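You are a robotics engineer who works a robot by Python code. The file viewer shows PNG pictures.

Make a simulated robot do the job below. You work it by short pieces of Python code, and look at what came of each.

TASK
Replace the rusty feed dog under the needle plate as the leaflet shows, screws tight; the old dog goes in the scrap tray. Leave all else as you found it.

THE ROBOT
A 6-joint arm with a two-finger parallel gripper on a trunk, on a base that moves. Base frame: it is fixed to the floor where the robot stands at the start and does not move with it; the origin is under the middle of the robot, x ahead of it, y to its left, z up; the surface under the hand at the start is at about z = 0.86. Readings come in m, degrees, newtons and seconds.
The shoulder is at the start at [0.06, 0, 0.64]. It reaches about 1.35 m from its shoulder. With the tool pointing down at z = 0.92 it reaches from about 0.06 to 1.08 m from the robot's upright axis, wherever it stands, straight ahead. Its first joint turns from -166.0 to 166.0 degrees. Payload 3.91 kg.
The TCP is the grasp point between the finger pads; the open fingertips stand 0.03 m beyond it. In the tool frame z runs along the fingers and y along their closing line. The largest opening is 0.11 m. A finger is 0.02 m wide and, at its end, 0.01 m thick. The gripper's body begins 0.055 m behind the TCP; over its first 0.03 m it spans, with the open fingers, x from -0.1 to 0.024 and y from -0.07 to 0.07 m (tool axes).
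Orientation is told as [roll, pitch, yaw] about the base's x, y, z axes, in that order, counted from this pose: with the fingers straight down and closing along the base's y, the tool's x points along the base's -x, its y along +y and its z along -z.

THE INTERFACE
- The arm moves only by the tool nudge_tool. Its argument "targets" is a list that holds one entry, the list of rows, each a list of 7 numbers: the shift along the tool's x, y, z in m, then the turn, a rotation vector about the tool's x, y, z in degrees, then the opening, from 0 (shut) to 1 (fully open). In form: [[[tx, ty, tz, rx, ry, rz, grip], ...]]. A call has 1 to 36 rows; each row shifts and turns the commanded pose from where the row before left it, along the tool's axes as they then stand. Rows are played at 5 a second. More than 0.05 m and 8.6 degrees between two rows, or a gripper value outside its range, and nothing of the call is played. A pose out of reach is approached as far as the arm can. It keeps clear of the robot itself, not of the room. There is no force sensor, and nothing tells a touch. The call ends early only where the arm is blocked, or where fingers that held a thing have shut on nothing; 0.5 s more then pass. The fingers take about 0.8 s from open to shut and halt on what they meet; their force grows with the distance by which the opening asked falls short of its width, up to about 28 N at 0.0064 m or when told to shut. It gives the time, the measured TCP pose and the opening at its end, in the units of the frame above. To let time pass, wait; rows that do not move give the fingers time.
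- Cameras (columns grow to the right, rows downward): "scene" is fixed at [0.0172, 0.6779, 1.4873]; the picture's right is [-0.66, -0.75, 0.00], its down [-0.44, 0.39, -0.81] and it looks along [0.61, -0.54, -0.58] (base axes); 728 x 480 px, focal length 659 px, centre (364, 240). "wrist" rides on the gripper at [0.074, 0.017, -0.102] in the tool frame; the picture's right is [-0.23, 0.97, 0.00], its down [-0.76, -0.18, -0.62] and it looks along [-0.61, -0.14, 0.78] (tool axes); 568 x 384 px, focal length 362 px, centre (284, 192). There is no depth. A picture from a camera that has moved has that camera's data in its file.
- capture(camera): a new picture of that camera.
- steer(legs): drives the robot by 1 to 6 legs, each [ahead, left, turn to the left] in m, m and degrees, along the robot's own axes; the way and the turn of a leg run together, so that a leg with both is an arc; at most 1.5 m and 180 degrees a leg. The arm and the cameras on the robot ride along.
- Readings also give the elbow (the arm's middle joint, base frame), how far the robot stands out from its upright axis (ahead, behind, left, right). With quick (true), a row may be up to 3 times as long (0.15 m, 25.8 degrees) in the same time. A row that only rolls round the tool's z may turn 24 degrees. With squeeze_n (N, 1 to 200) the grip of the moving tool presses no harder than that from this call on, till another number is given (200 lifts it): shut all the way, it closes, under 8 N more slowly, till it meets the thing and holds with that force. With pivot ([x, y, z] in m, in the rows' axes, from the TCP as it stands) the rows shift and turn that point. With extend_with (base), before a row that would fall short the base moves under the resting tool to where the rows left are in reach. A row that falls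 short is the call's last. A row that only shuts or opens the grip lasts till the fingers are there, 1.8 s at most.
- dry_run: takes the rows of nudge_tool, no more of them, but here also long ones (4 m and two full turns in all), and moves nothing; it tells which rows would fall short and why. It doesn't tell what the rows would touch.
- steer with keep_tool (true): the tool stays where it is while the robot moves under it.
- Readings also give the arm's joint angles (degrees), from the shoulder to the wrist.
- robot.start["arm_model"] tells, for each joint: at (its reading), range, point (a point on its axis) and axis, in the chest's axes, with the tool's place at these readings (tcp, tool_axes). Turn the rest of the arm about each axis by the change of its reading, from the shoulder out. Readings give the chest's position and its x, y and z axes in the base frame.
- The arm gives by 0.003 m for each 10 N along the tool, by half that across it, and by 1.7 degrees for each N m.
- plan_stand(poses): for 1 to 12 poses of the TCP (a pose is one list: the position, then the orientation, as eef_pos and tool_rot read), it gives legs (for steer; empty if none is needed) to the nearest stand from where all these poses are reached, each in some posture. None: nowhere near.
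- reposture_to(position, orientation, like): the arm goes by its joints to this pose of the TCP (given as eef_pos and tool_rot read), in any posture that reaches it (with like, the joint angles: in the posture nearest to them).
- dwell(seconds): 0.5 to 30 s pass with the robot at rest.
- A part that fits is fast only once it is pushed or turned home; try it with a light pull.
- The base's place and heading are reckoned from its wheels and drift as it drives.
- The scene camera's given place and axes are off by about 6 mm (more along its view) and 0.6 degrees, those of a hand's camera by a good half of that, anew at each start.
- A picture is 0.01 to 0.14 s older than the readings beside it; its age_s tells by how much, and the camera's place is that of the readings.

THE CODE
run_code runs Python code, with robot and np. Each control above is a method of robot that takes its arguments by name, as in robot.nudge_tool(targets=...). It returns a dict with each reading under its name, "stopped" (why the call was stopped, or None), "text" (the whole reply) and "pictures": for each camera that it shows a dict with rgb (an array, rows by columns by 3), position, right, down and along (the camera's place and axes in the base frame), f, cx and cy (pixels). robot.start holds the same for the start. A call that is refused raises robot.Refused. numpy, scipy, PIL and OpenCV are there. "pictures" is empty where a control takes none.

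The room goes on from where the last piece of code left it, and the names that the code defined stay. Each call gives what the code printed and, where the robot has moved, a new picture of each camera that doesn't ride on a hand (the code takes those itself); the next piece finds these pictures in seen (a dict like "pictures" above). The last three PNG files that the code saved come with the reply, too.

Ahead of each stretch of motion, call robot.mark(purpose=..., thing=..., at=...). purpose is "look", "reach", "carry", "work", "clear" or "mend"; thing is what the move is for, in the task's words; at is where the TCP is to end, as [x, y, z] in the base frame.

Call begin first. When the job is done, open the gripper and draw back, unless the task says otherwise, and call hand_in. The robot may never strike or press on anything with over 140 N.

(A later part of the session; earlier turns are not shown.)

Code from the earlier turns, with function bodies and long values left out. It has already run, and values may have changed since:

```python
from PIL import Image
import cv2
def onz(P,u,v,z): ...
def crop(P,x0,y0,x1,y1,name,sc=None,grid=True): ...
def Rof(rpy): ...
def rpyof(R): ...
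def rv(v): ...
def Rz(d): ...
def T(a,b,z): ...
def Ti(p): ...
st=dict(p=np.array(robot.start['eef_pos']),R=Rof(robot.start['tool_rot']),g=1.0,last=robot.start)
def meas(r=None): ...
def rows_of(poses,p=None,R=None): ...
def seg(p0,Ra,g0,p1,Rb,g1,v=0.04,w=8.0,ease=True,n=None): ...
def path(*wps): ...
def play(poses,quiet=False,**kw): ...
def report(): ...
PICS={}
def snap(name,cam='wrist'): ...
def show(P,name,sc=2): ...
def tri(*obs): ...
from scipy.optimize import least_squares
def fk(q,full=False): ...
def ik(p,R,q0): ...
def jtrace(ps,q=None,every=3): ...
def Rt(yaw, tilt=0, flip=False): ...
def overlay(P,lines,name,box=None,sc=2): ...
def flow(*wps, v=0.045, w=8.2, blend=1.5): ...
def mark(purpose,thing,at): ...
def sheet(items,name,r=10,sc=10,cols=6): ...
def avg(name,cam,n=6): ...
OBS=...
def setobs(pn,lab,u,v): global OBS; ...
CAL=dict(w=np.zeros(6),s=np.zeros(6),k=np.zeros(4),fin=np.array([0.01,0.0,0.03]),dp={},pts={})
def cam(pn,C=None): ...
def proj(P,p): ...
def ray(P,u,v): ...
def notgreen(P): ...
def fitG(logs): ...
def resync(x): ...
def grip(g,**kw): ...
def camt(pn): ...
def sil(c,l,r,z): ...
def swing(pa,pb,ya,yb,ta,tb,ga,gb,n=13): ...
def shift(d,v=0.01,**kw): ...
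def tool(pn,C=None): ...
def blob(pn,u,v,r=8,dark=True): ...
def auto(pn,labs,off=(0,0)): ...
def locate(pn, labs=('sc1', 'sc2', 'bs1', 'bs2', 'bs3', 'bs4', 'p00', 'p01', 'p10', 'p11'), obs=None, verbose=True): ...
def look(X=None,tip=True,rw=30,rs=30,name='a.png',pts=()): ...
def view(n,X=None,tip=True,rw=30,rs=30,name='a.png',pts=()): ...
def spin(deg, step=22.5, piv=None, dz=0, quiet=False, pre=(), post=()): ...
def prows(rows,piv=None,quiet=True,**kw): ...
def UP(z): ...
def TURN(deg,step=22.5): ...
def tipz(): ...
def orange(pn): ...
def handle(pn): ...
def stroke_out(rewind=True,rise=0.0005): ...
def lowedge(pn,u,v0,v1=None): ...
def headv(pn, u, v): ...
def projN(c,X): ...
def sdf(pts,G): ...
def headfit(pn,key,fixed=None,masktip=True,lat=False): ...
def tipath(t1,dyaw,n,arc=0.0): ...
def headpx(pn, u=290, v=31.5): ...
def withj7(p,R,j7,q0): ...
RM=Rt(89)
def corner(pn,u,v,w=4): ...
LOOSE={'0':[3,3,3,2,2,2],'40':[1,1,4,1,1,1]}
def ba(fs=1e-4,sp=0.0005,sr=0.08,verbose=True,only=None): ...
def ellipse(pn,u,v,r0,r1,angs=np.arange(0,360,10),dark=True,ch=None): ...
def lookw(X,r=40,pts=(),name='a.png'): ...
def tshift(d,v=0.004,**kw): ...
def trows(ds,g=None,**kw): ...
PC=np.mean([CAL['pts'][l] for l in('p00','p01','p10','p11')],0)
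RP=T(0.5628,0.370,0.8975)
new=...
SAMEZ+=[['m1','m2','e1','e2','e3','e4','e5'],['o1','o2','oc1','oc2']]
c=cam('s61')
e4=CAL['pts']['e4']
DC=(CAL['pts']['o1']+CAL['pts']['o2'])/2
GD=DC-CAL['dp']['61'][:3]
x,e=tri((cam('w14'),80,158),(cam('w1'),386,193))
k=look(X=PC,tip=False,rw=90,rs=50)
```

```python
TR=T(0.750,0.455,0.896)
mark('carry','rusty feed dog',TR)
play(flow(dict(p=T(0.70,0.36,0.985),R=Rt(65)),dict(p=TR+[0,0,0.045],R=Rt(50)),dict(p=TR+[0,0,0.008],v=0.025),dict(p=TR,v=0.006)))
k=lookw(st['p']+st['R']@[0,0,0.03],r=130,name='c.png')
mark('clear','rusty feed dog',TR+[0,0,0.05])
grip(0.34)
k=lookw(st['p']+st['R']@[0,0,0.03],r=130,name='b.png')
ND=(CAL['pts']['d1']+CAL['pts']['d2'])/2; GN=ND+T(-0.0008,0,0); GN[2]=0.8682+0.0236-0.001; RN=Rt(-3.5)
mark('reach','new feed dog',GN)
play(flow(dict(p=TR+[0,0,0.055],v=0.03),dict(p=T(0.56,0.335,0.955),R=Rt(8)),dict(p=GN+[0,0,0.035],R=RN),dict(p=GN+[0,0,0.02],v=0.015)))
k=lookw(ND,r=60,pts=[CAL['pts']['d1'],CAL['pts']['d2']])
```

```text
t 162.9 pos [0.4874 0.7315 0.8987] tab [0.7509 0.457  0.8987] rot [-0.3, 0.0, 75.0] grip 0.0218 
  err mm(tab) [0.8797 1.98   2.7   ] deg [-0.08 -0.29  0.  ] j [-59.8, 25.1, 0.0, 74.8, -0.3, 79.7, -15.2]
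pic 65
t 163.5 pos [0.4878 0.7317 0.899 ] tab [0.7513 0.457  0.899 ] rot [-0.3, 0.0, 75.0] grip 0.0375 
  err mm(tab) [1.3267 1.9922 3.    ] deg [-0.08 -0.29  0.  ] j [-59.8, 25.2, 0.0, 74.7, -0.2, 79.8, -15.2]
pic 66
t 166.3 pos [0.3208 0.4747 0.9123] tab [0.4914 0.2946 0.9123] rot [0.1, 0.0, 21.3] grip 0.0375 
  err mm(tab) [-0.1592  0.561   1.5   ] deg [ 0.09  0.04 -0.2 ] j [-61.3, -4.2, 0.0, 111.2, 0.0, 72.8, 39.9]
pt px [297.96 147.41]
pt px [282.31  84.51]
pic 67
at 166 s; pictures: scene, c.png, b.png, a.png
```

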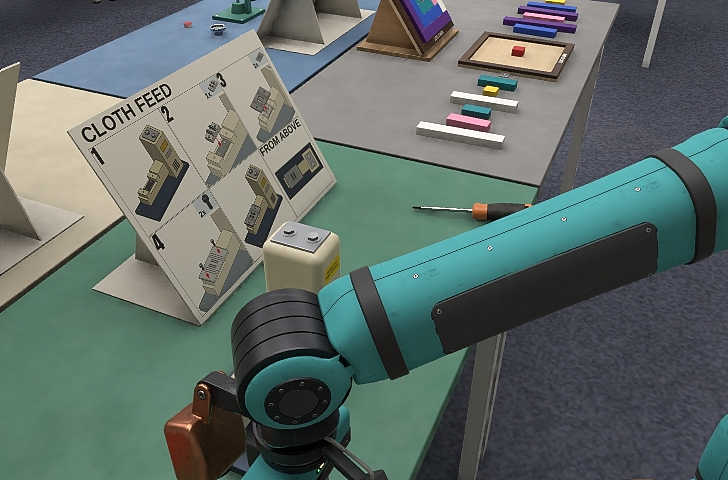

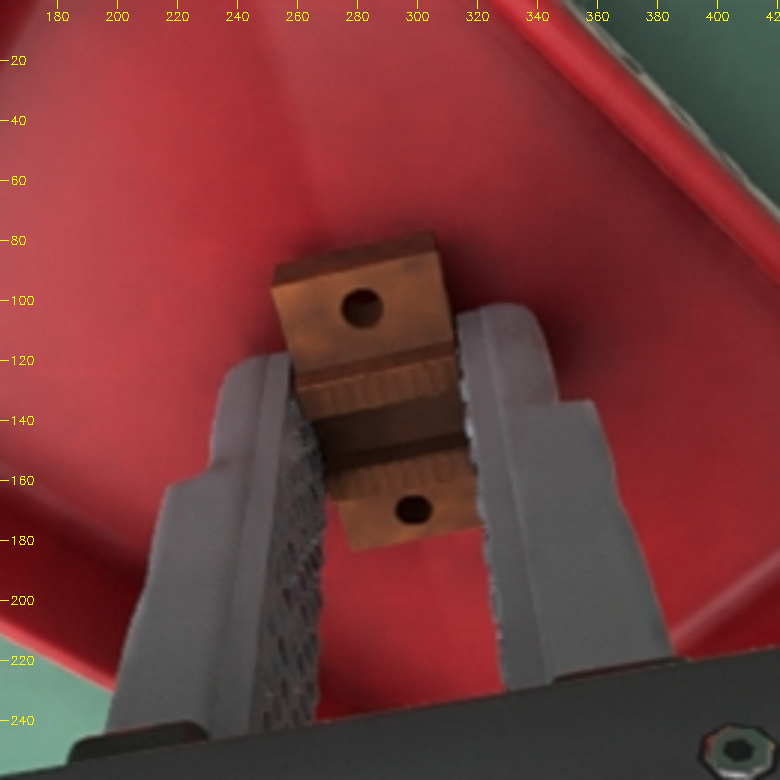

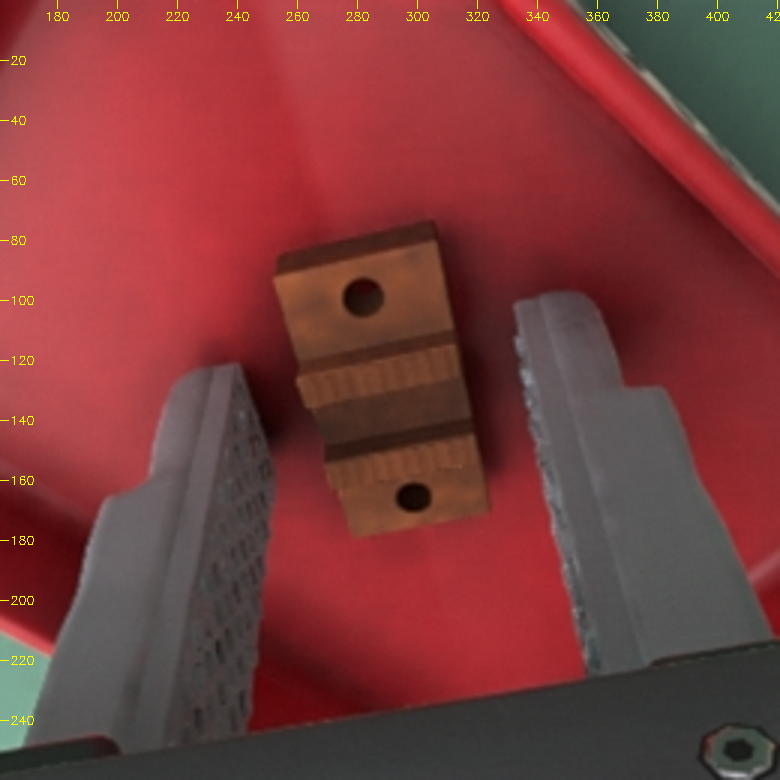

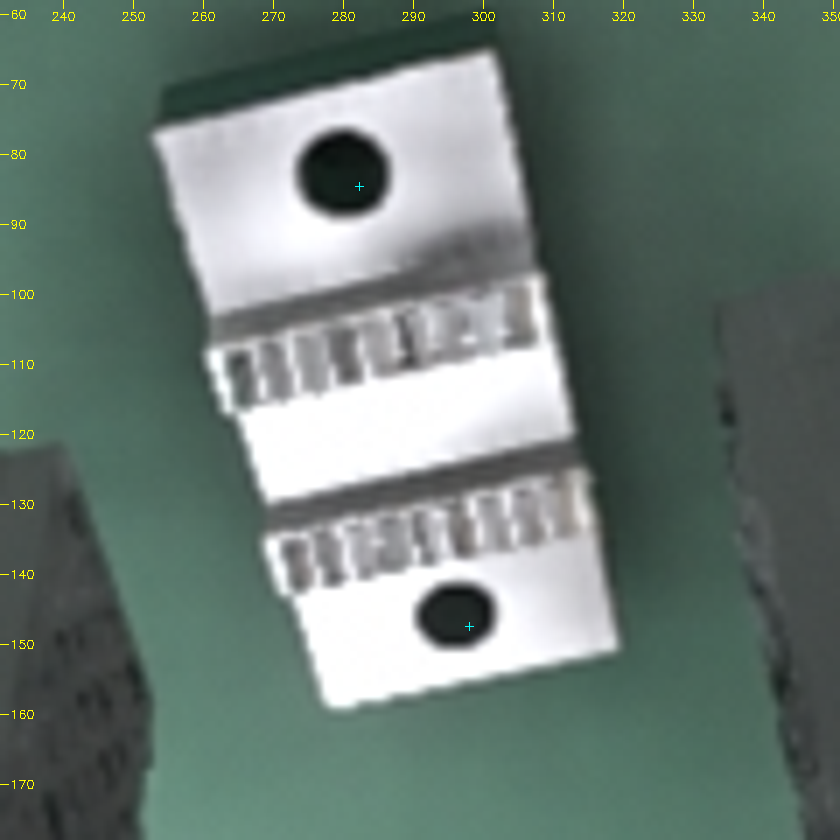

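```python
c=camt('w67'); ea=ellipse('w67',280,82.7,4,9); eb=ellipse('w67',296,145.8,3.5,8); A=onz(c,*ea[:2],0.0436);B=onz(c,*eb[:2],0.0436); print(A,B,np.linalg.norm(A-B),np.degrees(np.arctan2(*(A-B)[1::-1])))
m=(A+B)/2; dy=np.degrees(np.arctan2(*(A-B)[1::-1]))
play(flow(dict(p=st['p']+st['R']@[m[0],m[1],0.02],R=st['R']@rv([0,0,dy]),v=0.012,g=0.28)))
k=lookw(ND,r=70,pts=[st['p']+st['R']@[0,0,0.0236]])
avg('w'+k,'wrist',8)
a=[]
for pn in('w62','w65','w'+k):
    im=PICS[pn]['rgb'][110:175,250:330].astype(float); im=(im-im.min())/(np.percentile(im,99.5)-im.min()); a.append(cv2.resize((np.clip(im,0,1)*255).astype(np.uint8),None,fx=7,fy=7,interpolation=cv2.INTER_CUBIC))
Image.fromarray(np.hstack(a)).save('b.png'); crop(PICS['w40'],460,110,550,170,'c.png',12)
```

```text
[ 0.0161 -0.0009  0.0436] [-0.0168 -0.0007  0.0436] 0.03290286405907029 -0.3077538334521965
t 167.6 pos [0.3226 0.4735 0.8931] tab [0.4925 0.2928 0.8931] rot [0.0, 0.1, 22.0] grip 0.0307 
  err mm(tab) [ 0.6983 -0.4893  2.3   ] deg [-0.04  0.09  0.19] j [-61.1, -3.7, 0.0, 112.8, 0.0, 70.9, 39.1]
pt px [290.75 137.22]
pic 68
at 168 s; pictures: scene, a.png, b.png, c.png
```

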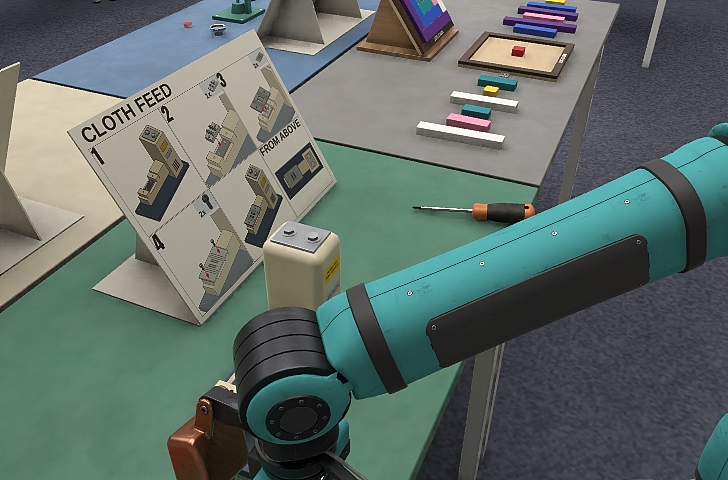

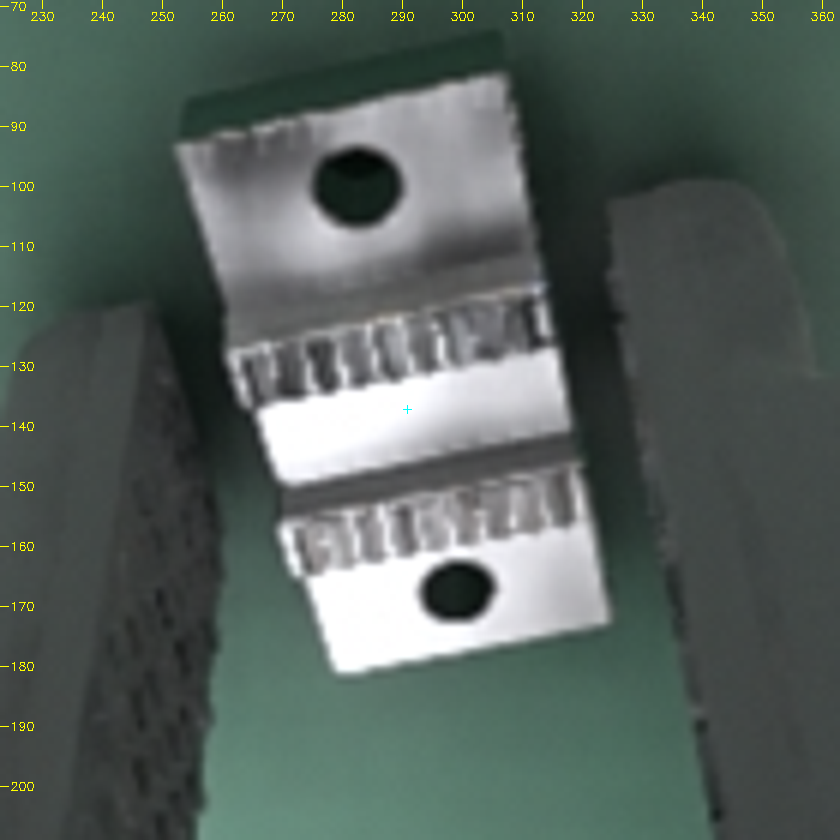

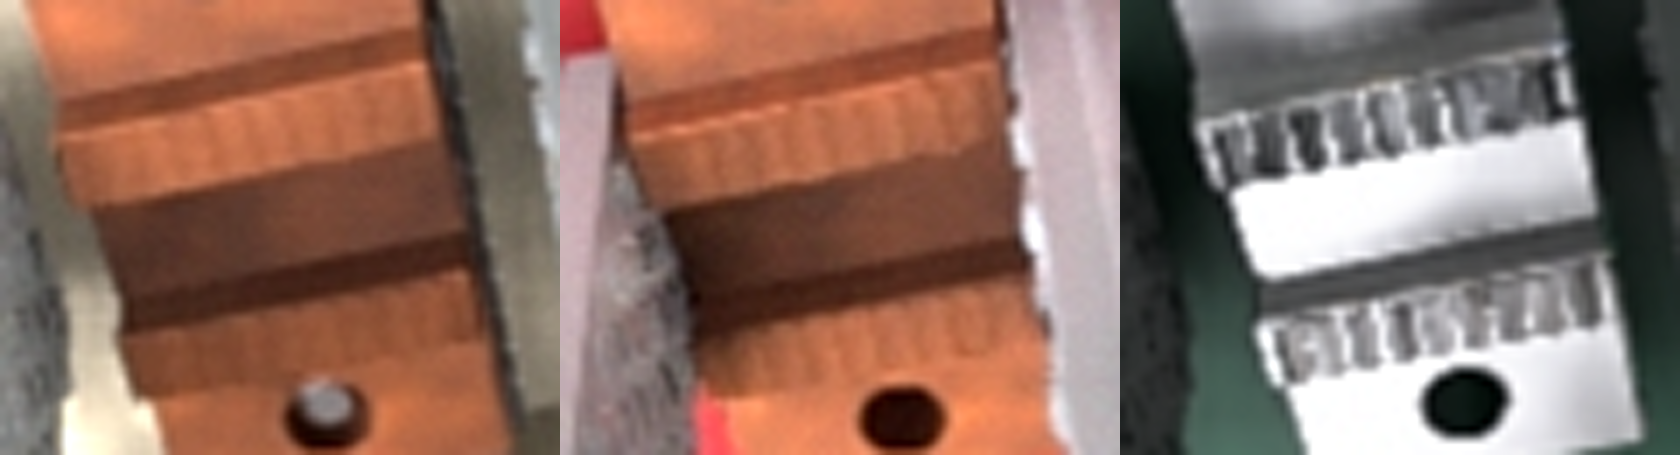

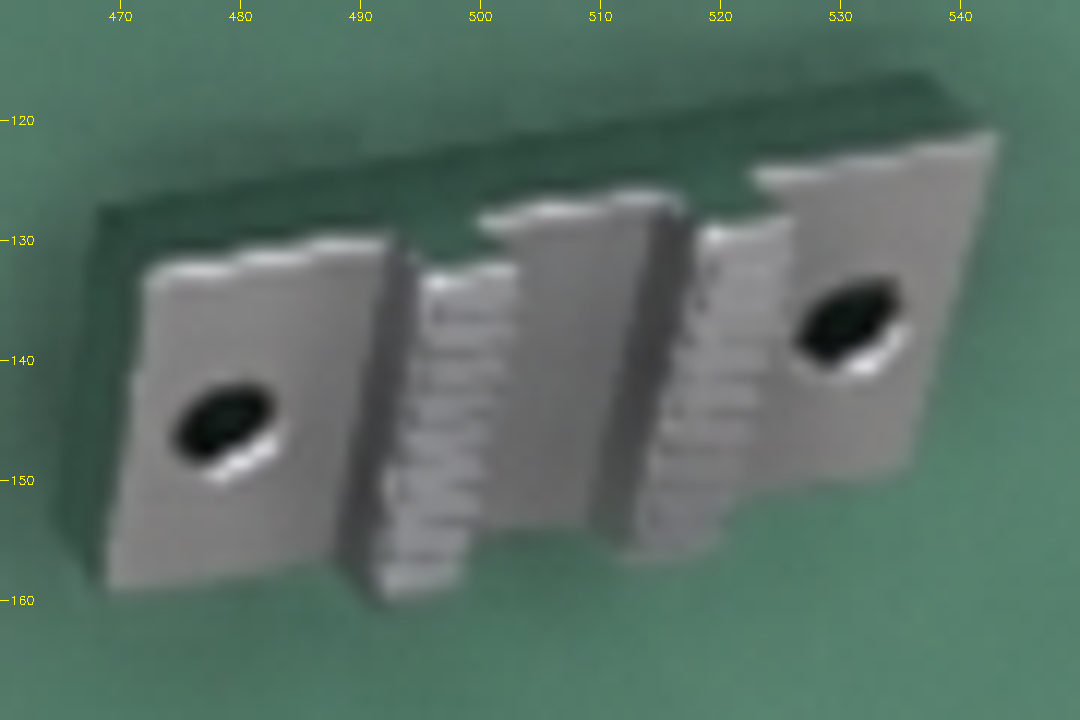

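```python
grip(0,squeeze_n=20)
k=lookw(ND,r=70,name='b.png')
mark('carry','new feed dog',GD)
play(flow(dict(p=st['p']+[0,0,0.03],v=0.02),dict(p=T(0.535,0.265,0.995),R=Rt(35)),dict(p=GD+T(-0.005,0.01,0.038),R=RM),dict(p=GD+[0,0,0.028],v=0.015)))
k=look(X=PC,tip=False,rw=90,rs=50)
for pn in('w63','w64','w69','w'+k):
    ch=0 if pn<'w65' else None; print(pn,ellipse(pn,282,101.5,5.5,10,ch=ch),ellipse(pn,298.7,168.5,4,8.5,ch=ch))
```

```text
t 168.8 pos [0.3224 0.4748 0.8933] tab [0.4929 0.2941 0.8933] rot [0.1, 0.0, 22.0] grip 0.0218 
  err mm(tab) [1.0665 0.7734 2.5   ] deg [0.09 0.04 0.19] j [-61.1, -3.8, 0.0, 112.9, 0.0, 70.8, 39.1]
pic 69
t 172.5 pos [0.4872 0.4194 0.9861] tab [0.6188 0.1742 0.9861] rot [0.1, 0.0, 113.8] grip 0.0218 
  err mm(tab) [0.3618 0.1269 1.6   ] deg [-0.04  0.09 -0.2 ] j [-44.5, 0.2, 0.0, 98.6, 0.0, 81.1, -69.3]
pic 70
w63 [281.77 102.72   7.07   1.05] [298.8  169.77   6.12   1.19]
w64 [281.85 102.74   7.04   1.07] [298.91 170.04   6.14   1.27]
w69 [281.45 100.63   7.74   1.16] [298.46 167.8    6.4    1.28]
w70 [281.25 100.56   7.52   1.1 ] [298.29 167.85   6.22   1.28]
at 173 s; pictures: scene, b.png, a.png
```

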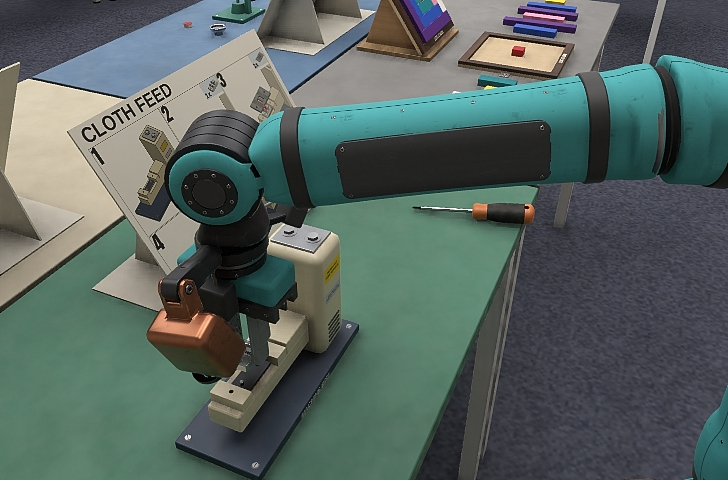

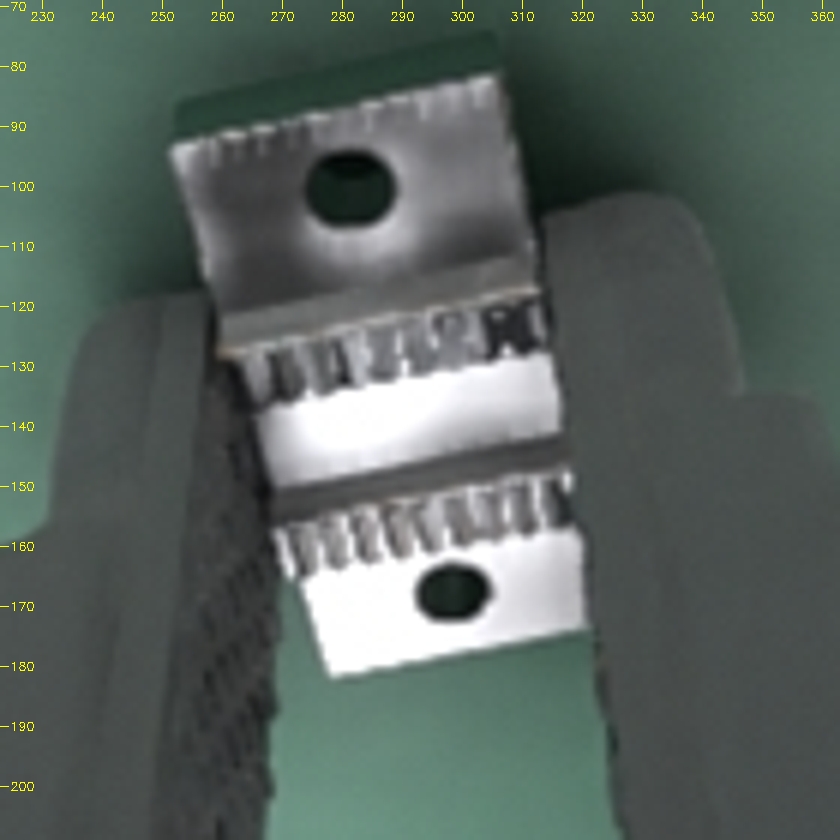

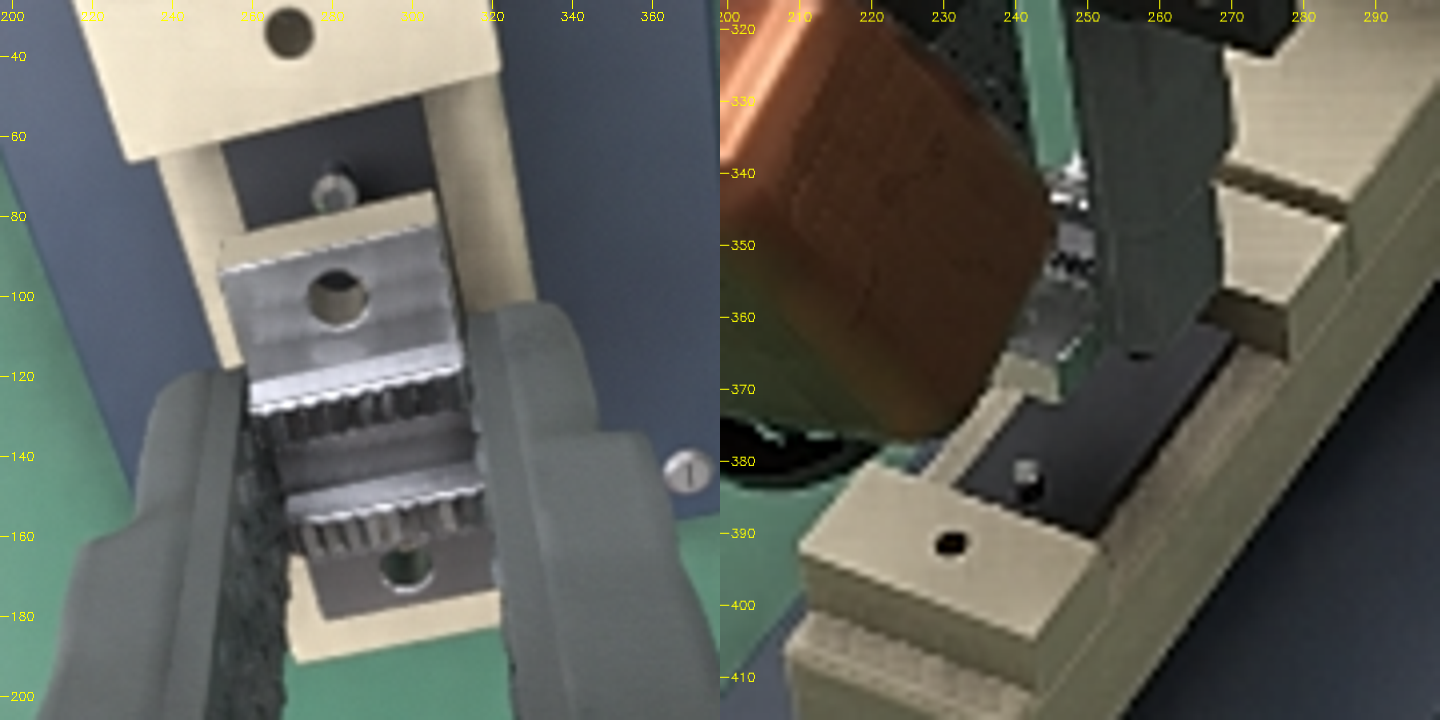

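```python
CAL['pts']['e5']=onz(cam('w61'),215.8,15.3,0.9344)
def find(pn,labs):
    out=[]; c=cam(pn)
    for l in labs:
        X=CAL['pts'][l]; u,v=proj(c,X); s=c['f']/((X-c['position'])@c['along'])
        if not(8<u<560 and 8<v<250): continue
        if l[0] in 'mh': r=s*(0.0025 if l[0]=='m' else 0.003); u,v=ellipse(pn,u,v,max(r-4,1),r+4)[:2]
        elif l[:2]=='bs': u,v=blob(pn,u,v,r=s*0.0045+3.5,dark=False)
        else: u,v=corner(pn,*corner(pn,u,v,5),3)
        out.append((pn,l,float(u),float(v)))
    return out
def loc(pn,labs,sheetname=None):
    CAL['dp'][pn[1:]]=np.r_[T(0.0007,0.0003,0.001),0,0,0]
    for it in range(2): ob=find(pn,labs); x=locate(pn,obs=ob,verbose=it==1)
    if sheetname: sheet(ob,sheetname,cols=7,r=10,sc=10)
    return tool(pn)
def locate(pn,obs=None,verbose=True):
    m0=np.r_[T(0.0007,0.0003,0.001),0,0,0]
    def f(x):
        CAL['dp'][pn[1:]]=x; c=cam(pn); return np.r_[np.concatenate([(proj(c,CAL['pts'][l])-[u,v])/0.35 for _,l,u,v in obs]),(x-m0)/([.0015,.0015,.002]+[.1]*3)]
    s=least_squares(f,m0,x_scale=[1e-3]*3+[.1]*3,loss='soft_l1'); CAL['dp'][pn[1:]]=s.x
    if verbose: print(pn,'true-cmd mm(tab)',(Ti(s.x[:3])*1000).round(1),s.x[3:].round(2),'res',dict(zip([o[1] for o in obs],np.abs(s.fun[:-6]).reshape(-1,2).max(1).round(1).tolist())))
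    return s.x
for pn,labs in(('w61',['m1','m2','e1','e2','e3','e4','bs2']),('w62',['m1','m2','e1','e2','e3','e4','bs2']),('w63',['m1','m2','e3','e4']),('w64',['m1','e3','e4','bs2']),('w70',['m1','e3','e4','e1','bs2'])):
    tp,tR=loc(pn,labs,'c.png'); print('   ',tR.T@(CAL['pts']['o1']-tp),tR.T@(CAL['pts']['o2']-tp))
c=camt('w70'); O1,O2=onz(c,281.3,100.6,0.0245),onz(c,298.35,167.85,0.0245); print(O1,O2,np.linalg.norm(O1-O2))
print('old',onz(c,281.8,102.7,0.0236),onz(c,298.85,169.9,0.0236), 'w62',onz(c,*ellipse('w62',279.7,102.5,5.5,10,ch=0)[:2],0.0236),onz(c,*ellipse('w62',296.7,169.3,4.5,9,ch=0)[:2],0.0236))
```

```text
w61 true-cmd mm(tab) [1.4 0.8 1.1] [-0.08  0.02  0.05] res {'m1': 0.2, 'm2': 0.3, 'e1': 0.5, 'e2': 0.3, 'e3': 0.4, 'e4': 0.5, 'bs2': 2.4}
    [0.0176 0.0007 0.0503] [-0.0153  0.0007  0.0503]
w62 true-cmd mm(tab) [0.7 0.6 0.4] [0.01 0.17 0.02] res {'m1': 0.2, 'm2': 1.0, 'e1': 0.4, 'e2': 0.4, 'e3': 0.7, 'e4': 0.5, 'bs2': 14.3}
    [ 0.0164 -0.0008  0.023 ] [-0.0166 -0.0008  0.0231]
w63 true-cmd mm(tab) [ 1.1  0.9 -0.2] [-0.01 -0.01 -0.  ] res {'m1': 0.4, 'm2': 0.3, 'e3': 0.4, 'e4': 0.2}
    [ 0.0166 -0.0003  0.0224] [-0.0163 -0.0003  0.0225]
w64 true-cmd mm(tab) [-0.4 -0.6  1. ] [ 0.01  0.05 -0.02] res {'m1': 0.7, 'e3': 0.6, 'e4': 1.5, 'bs2': 0.5}
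    [ 0.0151 -0.0018  0.0586] [-0.0179 -0.0018  0.0587]
w70 true-cmd mm(tab) [ 0.3 -0.3  2.4] [ 0.06 -0.   -0.01] res {'m1': 1.1, 'e3': 2.8, 'e4': 2.2, 'e1': 7.8, 'bs2': 0.6}
    [ 0.0154 -0.0011  0.053 ] [-0.0175 -0.001   0.0531]
[ 0.0164 -0.0001  0.0245] [-0.0167 -0.0002  0.0245] 0.0330882607420644
old [ 0.0159 -0.0001  0.0236] [-0.0172 -0.0001  0.0236] w62 [ 0.0161 -0.0009  0.0236] [-0.0169 -0.0009  0.0236]
at 173 s; pictures: c.png
```

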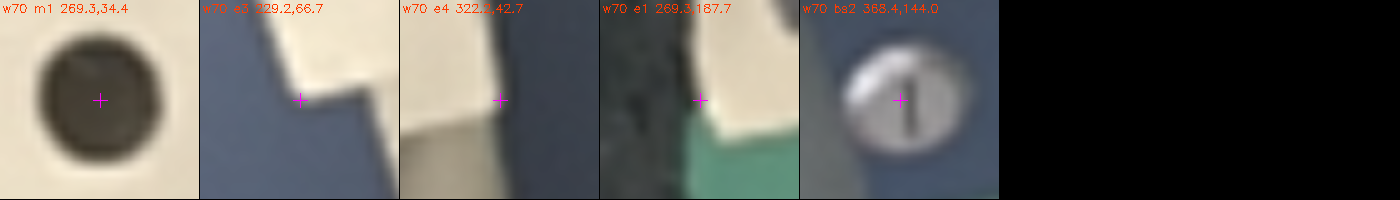

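```python
locate('w70',obs=[('w70','m1',269.3,34.4),('w70','e3',229.1,66.7),('w70','e4',322.2,43.7),('w70','e1',271.1,192.2),('w70','bs2',368.8,143.9)]); tp,tR=tool('w70')
d=tR.T@(DC-tp)-(O1+O2)/2; print(d)
tshift(d-[0,0,0.009],v=0.01)
k=lookw(DC+T(0,-0.012,0),r=75,pts=[CAL['pts'][l] for l in('m1','e3','e4')])
tp,tR=loc('w'+k,['m1','m2','e3','e4','bs2'],'c.png'); d=tR.T@(DC-tp)-(O1+O2)/2; print(d)
```

```text
w70 true-cmd mm(tab) [ 0.6 -0.1  0.7] [ 0.04  0.05 -0.06] res {'m1': 0.5, 'e3': 0.6, 'e4': 0.3, 'e1': 0.5, 'bs2': 3.0}
[-0.0007 -0.0007  0.0268]
t 173.5 pos [0.4871 0.4222 0.9685] tab [0.6199 0.1768 0.9685] rot [0.2, 0.0, 113.8] grip 0.0218 
  err mm(tab) [0.7403 1.9946 1.8155] deg [-0.08  0.18 -0.2 ] j [-44.6, 0.5, 0.0, 100.2, 0.0, 79.3, -69.2]
pt px [268.    46.13]
pt px [223.48  80.7 ]
pt px [326.28  56.19]
pic 71
w71 true-cmd mm(tab) [0.6 0.  1. ] [ 0.03  0.1  -0.18] res {'m1': 0.4, 'm2': 1.3, 'e3': 1.1, 'e4': 1.3, 'bs2': 2.7}
[0.0001 0.     0.0093]
at 173 s; pictures: scene, a.png, c.png
```

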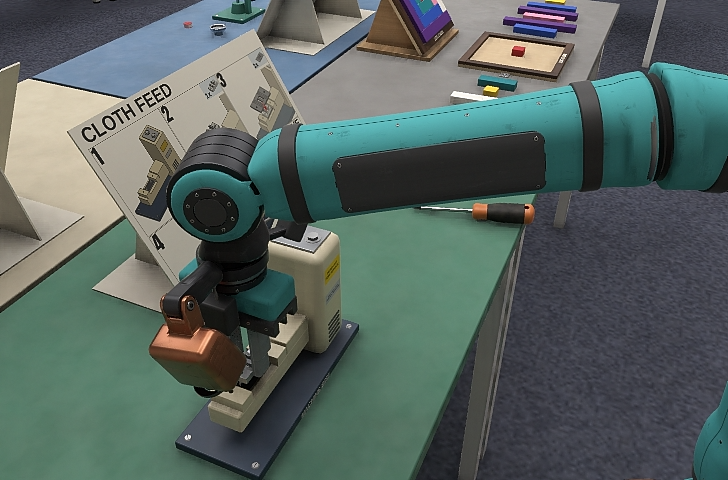

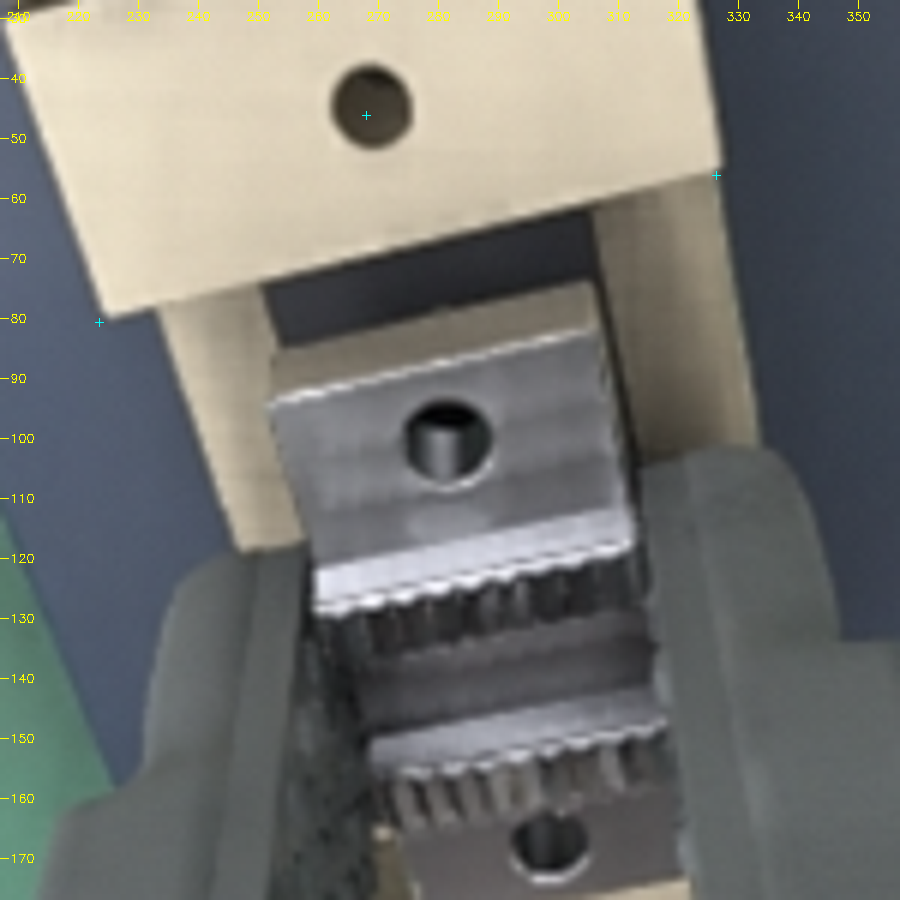

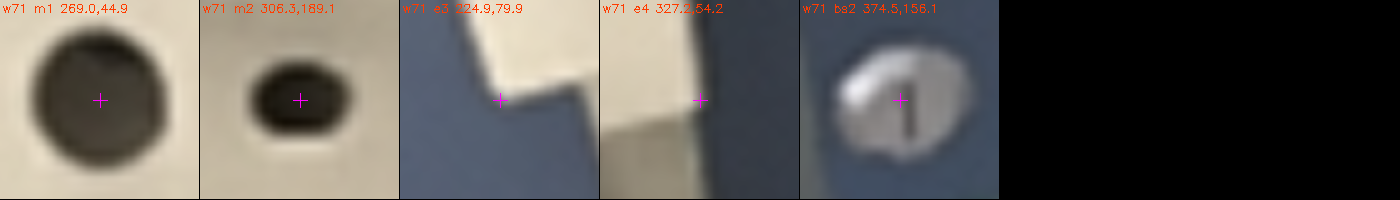

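```python
mark('work','new feed dog',st['p']-[0,0,0.0095])
trows([[0,0,0.003],[0,0,0.003],[0,0,0.003],[0,0,0.002]])
k=lookw(DC,r=70)
tp,tR=loc('w'+k,['m1','m2','e3','e4'],'c.png'); d=tR.T@(DC-tp)-(O1+O2)/2; print(d)
```

```text
t 174.5 pos [0.4874 0.4214 0.9594] tab [0.6198 0.1759 0.9594] rot [0.2, 0.0, 113.8] grip 0.0218 
  err mm(tab) [0.6741 1.1428 3.7155] deg [-0.08  0.18 -0.2 ] j [-44.6, 0.6, 0.0, 101.2, 0.1, 78.2, -69.2]
pic 72
w72 true-cmd mm(tab) [1.1 0.4 1.2] [ 0.    0.01 -0.19] res {'m1': 0.8, 'm2': 0.8, 'e3': 0.9, 'e4': 0.8}
[ 0.0005  0.0005 -0.0015]
at 174 s; pictures: scene, a.png, c.png
```

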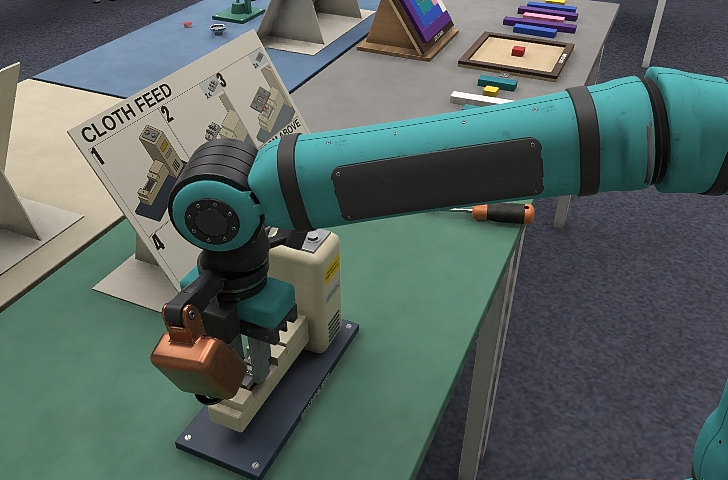

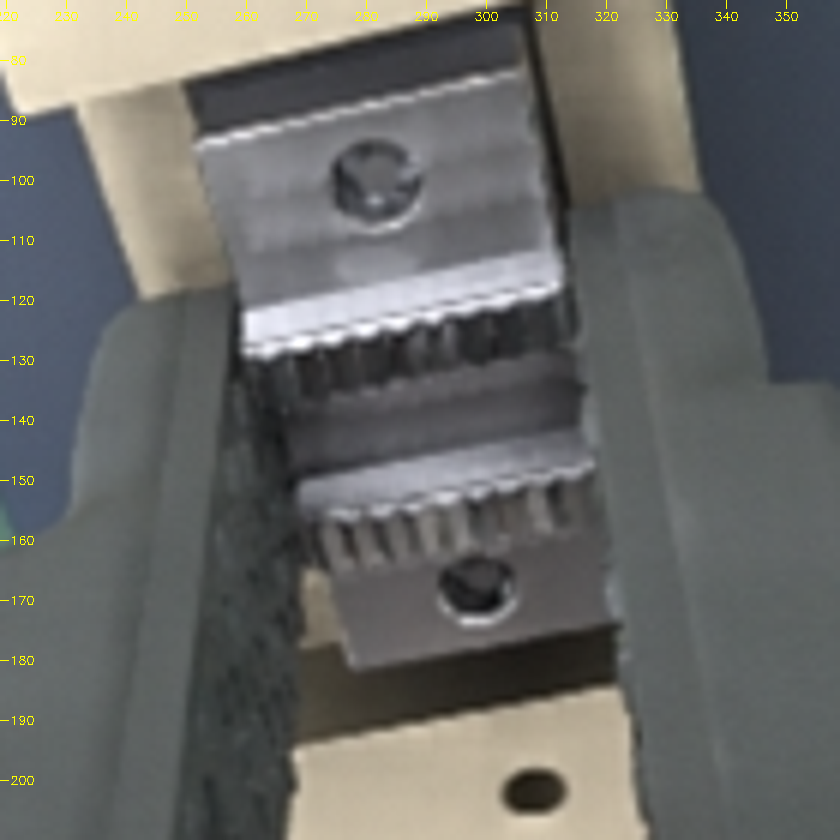

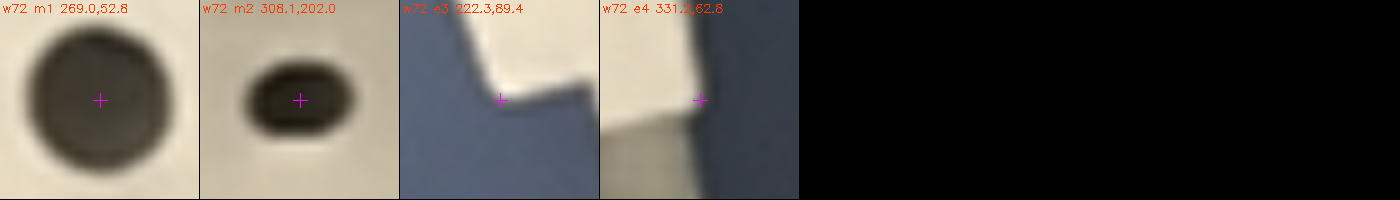

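```python
mark('clear','new feed dog',st['p']+[0,0,0.035])
grip(0.30)
k=lookw(DC,r=70,name='b.png')
tp,tR=loc('w'+k,['m1','m2','e1','e2','e3','e4']); c=cam('w'+k)
print([proj(c,CAL['pts'][l]) for l in('o1','o2')])
c=cam('w60'); CAL['dp']['60']=np.r_[T(0.001,0.0004,0.001),0,0,0]; c=cam('w60')
for z in(0.877,0.878,0.879):
    A=onz(c,*ellipse('w60',270,58,6,12,ch=2)[:2],z);B=onz(c,*ellipse('w60',308.3,207.5,3.5,8,ch=2)[:2],z); print(Ti(A),Ti(B),np.linalg.norm(A-B))
```

```text
t 175.2 pos [0.488  0.4213 0.9576] tab [0.6203 0.1756 0.9576] rot [0.1, -0.1, 114.0] grip 0.033 
  err mm(tab) [1.1756 0.7986 1.9155] deg [0.05 0.13 0.  ] j [-44.6, 0.6, 0.0, 101.3, 0.1, 78.0, -69.4]
pic 73
w73 true-cmd mm(tab) [ 0.6 -0.1  0.9] [ 0.    0.01 -0.14] res {'m1': 0.8, 'm2': 0.7, 'e1': 0.7, 'e2': 1.3, 'e3': 1.0, 'e4': 0.8}
[array([281.2607, 102.8987]), array([298.7383, 169.9142])]
[0.5631 0.336  0.877 ] [0.5643 0.4086 0.877 ] 0.07258290556180401
[0.563  0.3357 0.878 ] [0.5642 0.4077 0.878 ] 0.07202794764439154
[0.5629 0.3354 0.879 ] [0.5641 0.4068 0.879 ] 0.07147298972697895
at 175 s; pictures: scene, b.png
```

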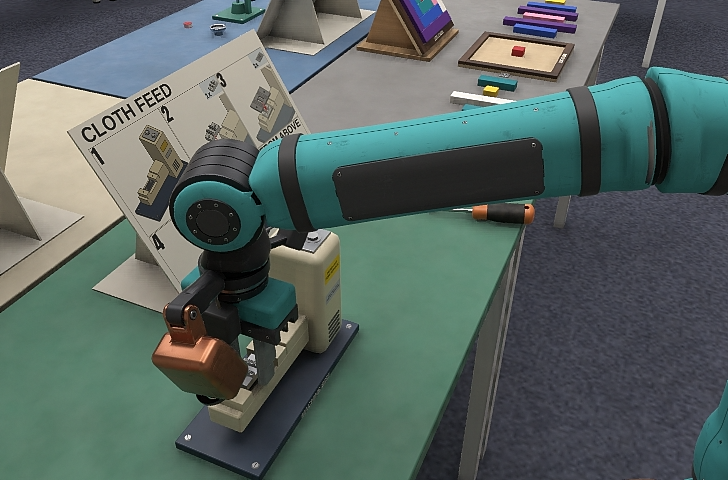

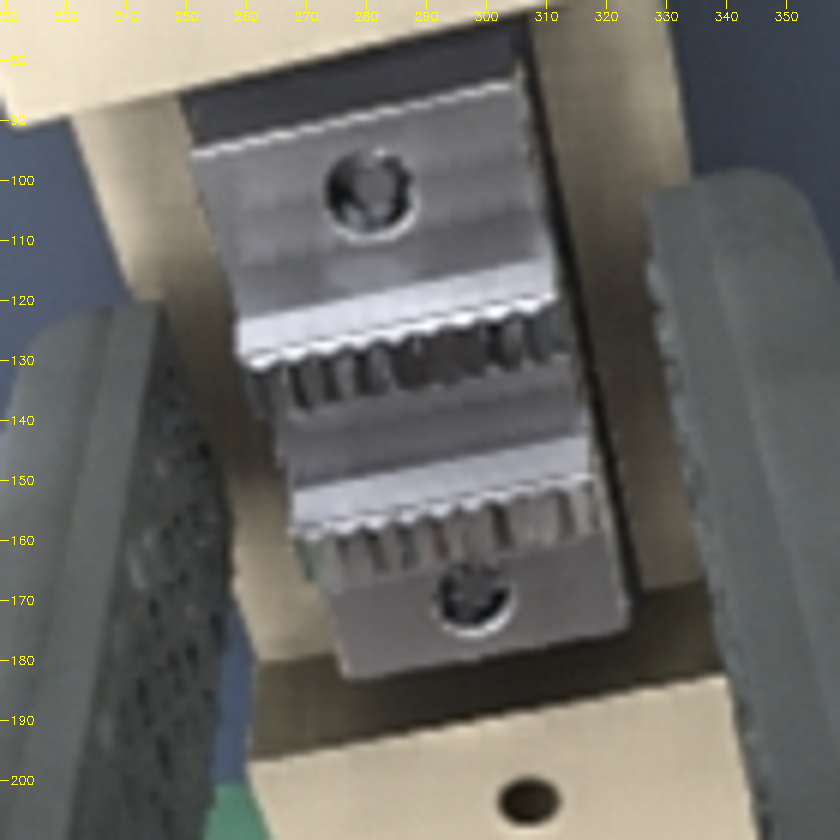

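```python
RP2=T(0.5628,0.3712,0.8983)
mark('reach','needle plate',RP2)
play(flow(dict(p=st['p']+[0,0,0.035],v=0.025),dict(p=T(0.58,0.31,0.985),g=0.55),dict(p=RP2+[0,0,0.035],g=0.64),dict(p=RP2,v=0.018)))
k=lookw(st['p']+RM@[0,0,0.022],r=130,name='b.png')
def plate_in_hand(pn,g1=(270,57),g2=(308,205.5),ch=2,dark=True):
    c=camt(pn); a=ellipse(pn,*g1,6,12,ch=ch,dark=dark); b=ellipse(pn,*g2,3.5,8.5,ch=ch,dark=dark)
    z=least_squares(lambda z:np.linalg.norm(onz(c,*a[:2],z[0])-onz(c,*b[:2],z[0]))-0.072,[0.022],x_scale=1e-3).x[0]; A,B=onz(c,*a[:2],z),onz(c,*b[:2],z); print(pn,a,b,A,B); return A,B
plate_in_hand('w59',g2=(307.5,203.5));plate_in_hand('w60');plate_in_hand('w'+k)
```

```text
t 177.7 pos [0.3532 0.5743 0.8994] tab [0.5628 0.3712 0.8994] rot [0.1, -0.1, 114.0] grip 0.0685 
  err mm(tab) [0.0176 0.0238 1.1   ] deg [0.05 0.13 0.  ] j [-62.9, 5.8, 0.0, 101.5, 0.1, 72.5, -51.0]
pic 74
w59 [269.73  55.51   8.64   1.  ] [307.37 203.61   5.96   1.34] [0.0348 0.     0.0231] [-0.0372 -0.0001  0.0231]
w60 [270.17  58.1    8.79   1.  ] [308.4  207.28   6.19   1.4 ] [0.0347 0.0002 0.0204] [-0.0373  0.0002  0.0204]
w74 [269.04  56.93   8.71   0.98] [307.97 205.96   5.78   1.26] [ 0.035  -0.0001  0.0211] [-0.037   0.0001  0.0211]
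at 178 s; pictures: scene, b.png
```

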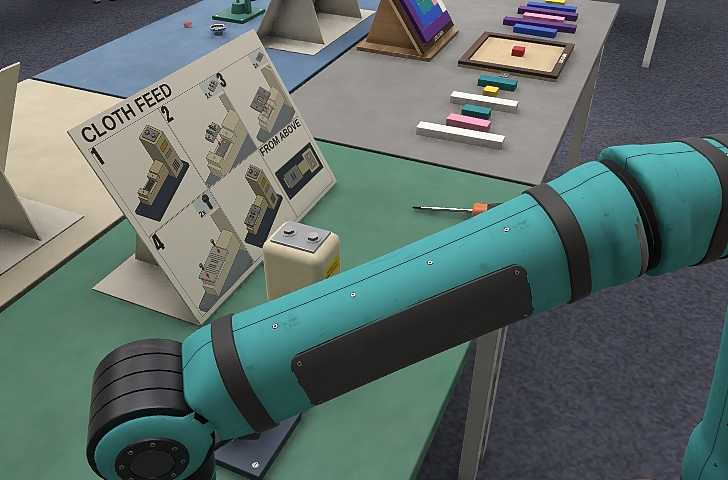

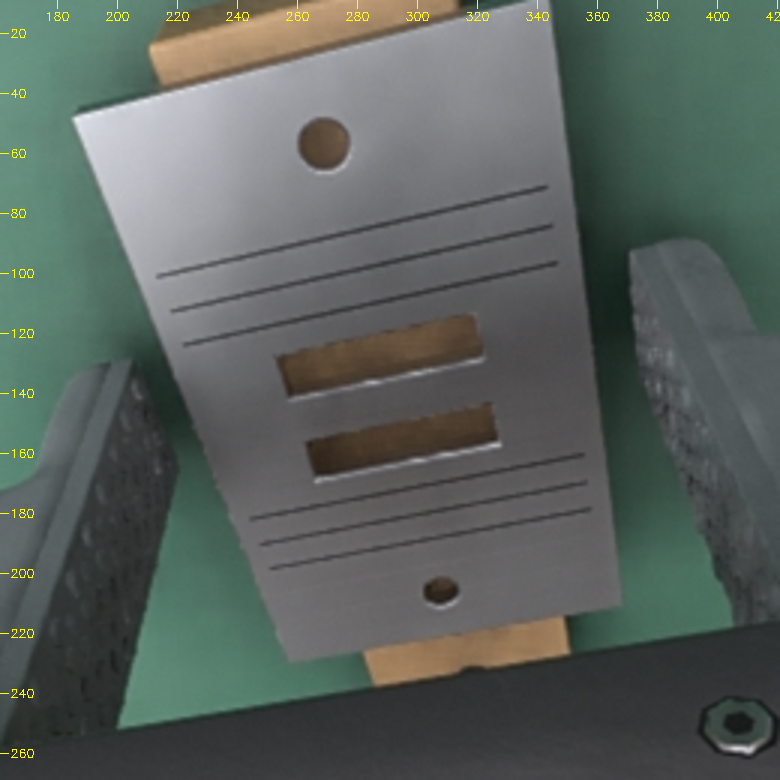

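```python
grip(0,squeeze_n=18)
k=lookw(st['p']+RM@[0,0,0.022],r=130,name='b.png'); PH1,PH2=plate_in_hand('w'+k)
MC=(CAL['pts']['m1']+CAL['pts']['m2'])/2; MC[2]=0.9388; print(Ti(MC),Ti(CAL['pts']['m2']-CAL['pts']['m1']))
GP2=MC-RM@((PH1+PH2)/2)-T(0.0007,0.0002,0.001)
mark('carry','needle plate',GP2)
play(flow(dict(p=st['p']+[0,0,0.035],v=0.02),dict(p=T(0.585,0.305,0.99)),dict(p=GP2+[0,0,0.033]),dict(p=GP2+[0,0,0.009],v=0.012)))
k=look(X=PC,tip=False,rw=120,rs=60)
show(PICS['w'+k],'b.png'); show(PICS['w56'],'c.png')
```

```text
t 179.1 pos [0.3545 0.5757 0.8996] tab [0.5646 0.3719 0.8996] rot [0.0, -0.1, 114.0] grip 0.0561 
  err mm(tab) [1.7874 0.7432 1.3   ] deg [ 0.09  0.04 -0.  ] j [-63.0, 5.7, 0.0, 101.4, 0.0, 72.6, -50.9]
pic 75
w75 [269.31  56.46   8.71   1.  ] [307.89 205.13   5.84   1.29] [ 0.0349 -0.0001  0.0218] [-0.0371  0.0001  0.0218]
[0.62   0.1751 0.9388] [0.0013 0.0717 0.    ]
t 181.8 pos [0.4886 0.4182 0.9714] tab [0.6196 0.1725 0.9714] rot [-0.1, -0.1, 114.0] grip 0.0561 
  err mm(tab) [ 0.3035 -1.3145  2.7895] deg [ 0.13 -0.05 -0.  ] j [-44.4, 0.3, 0.0, 100.3, 0.0, 79.2, -69.5]
pic 76
at 182 s; pictures: scene, a.png, b.png, c.png
```

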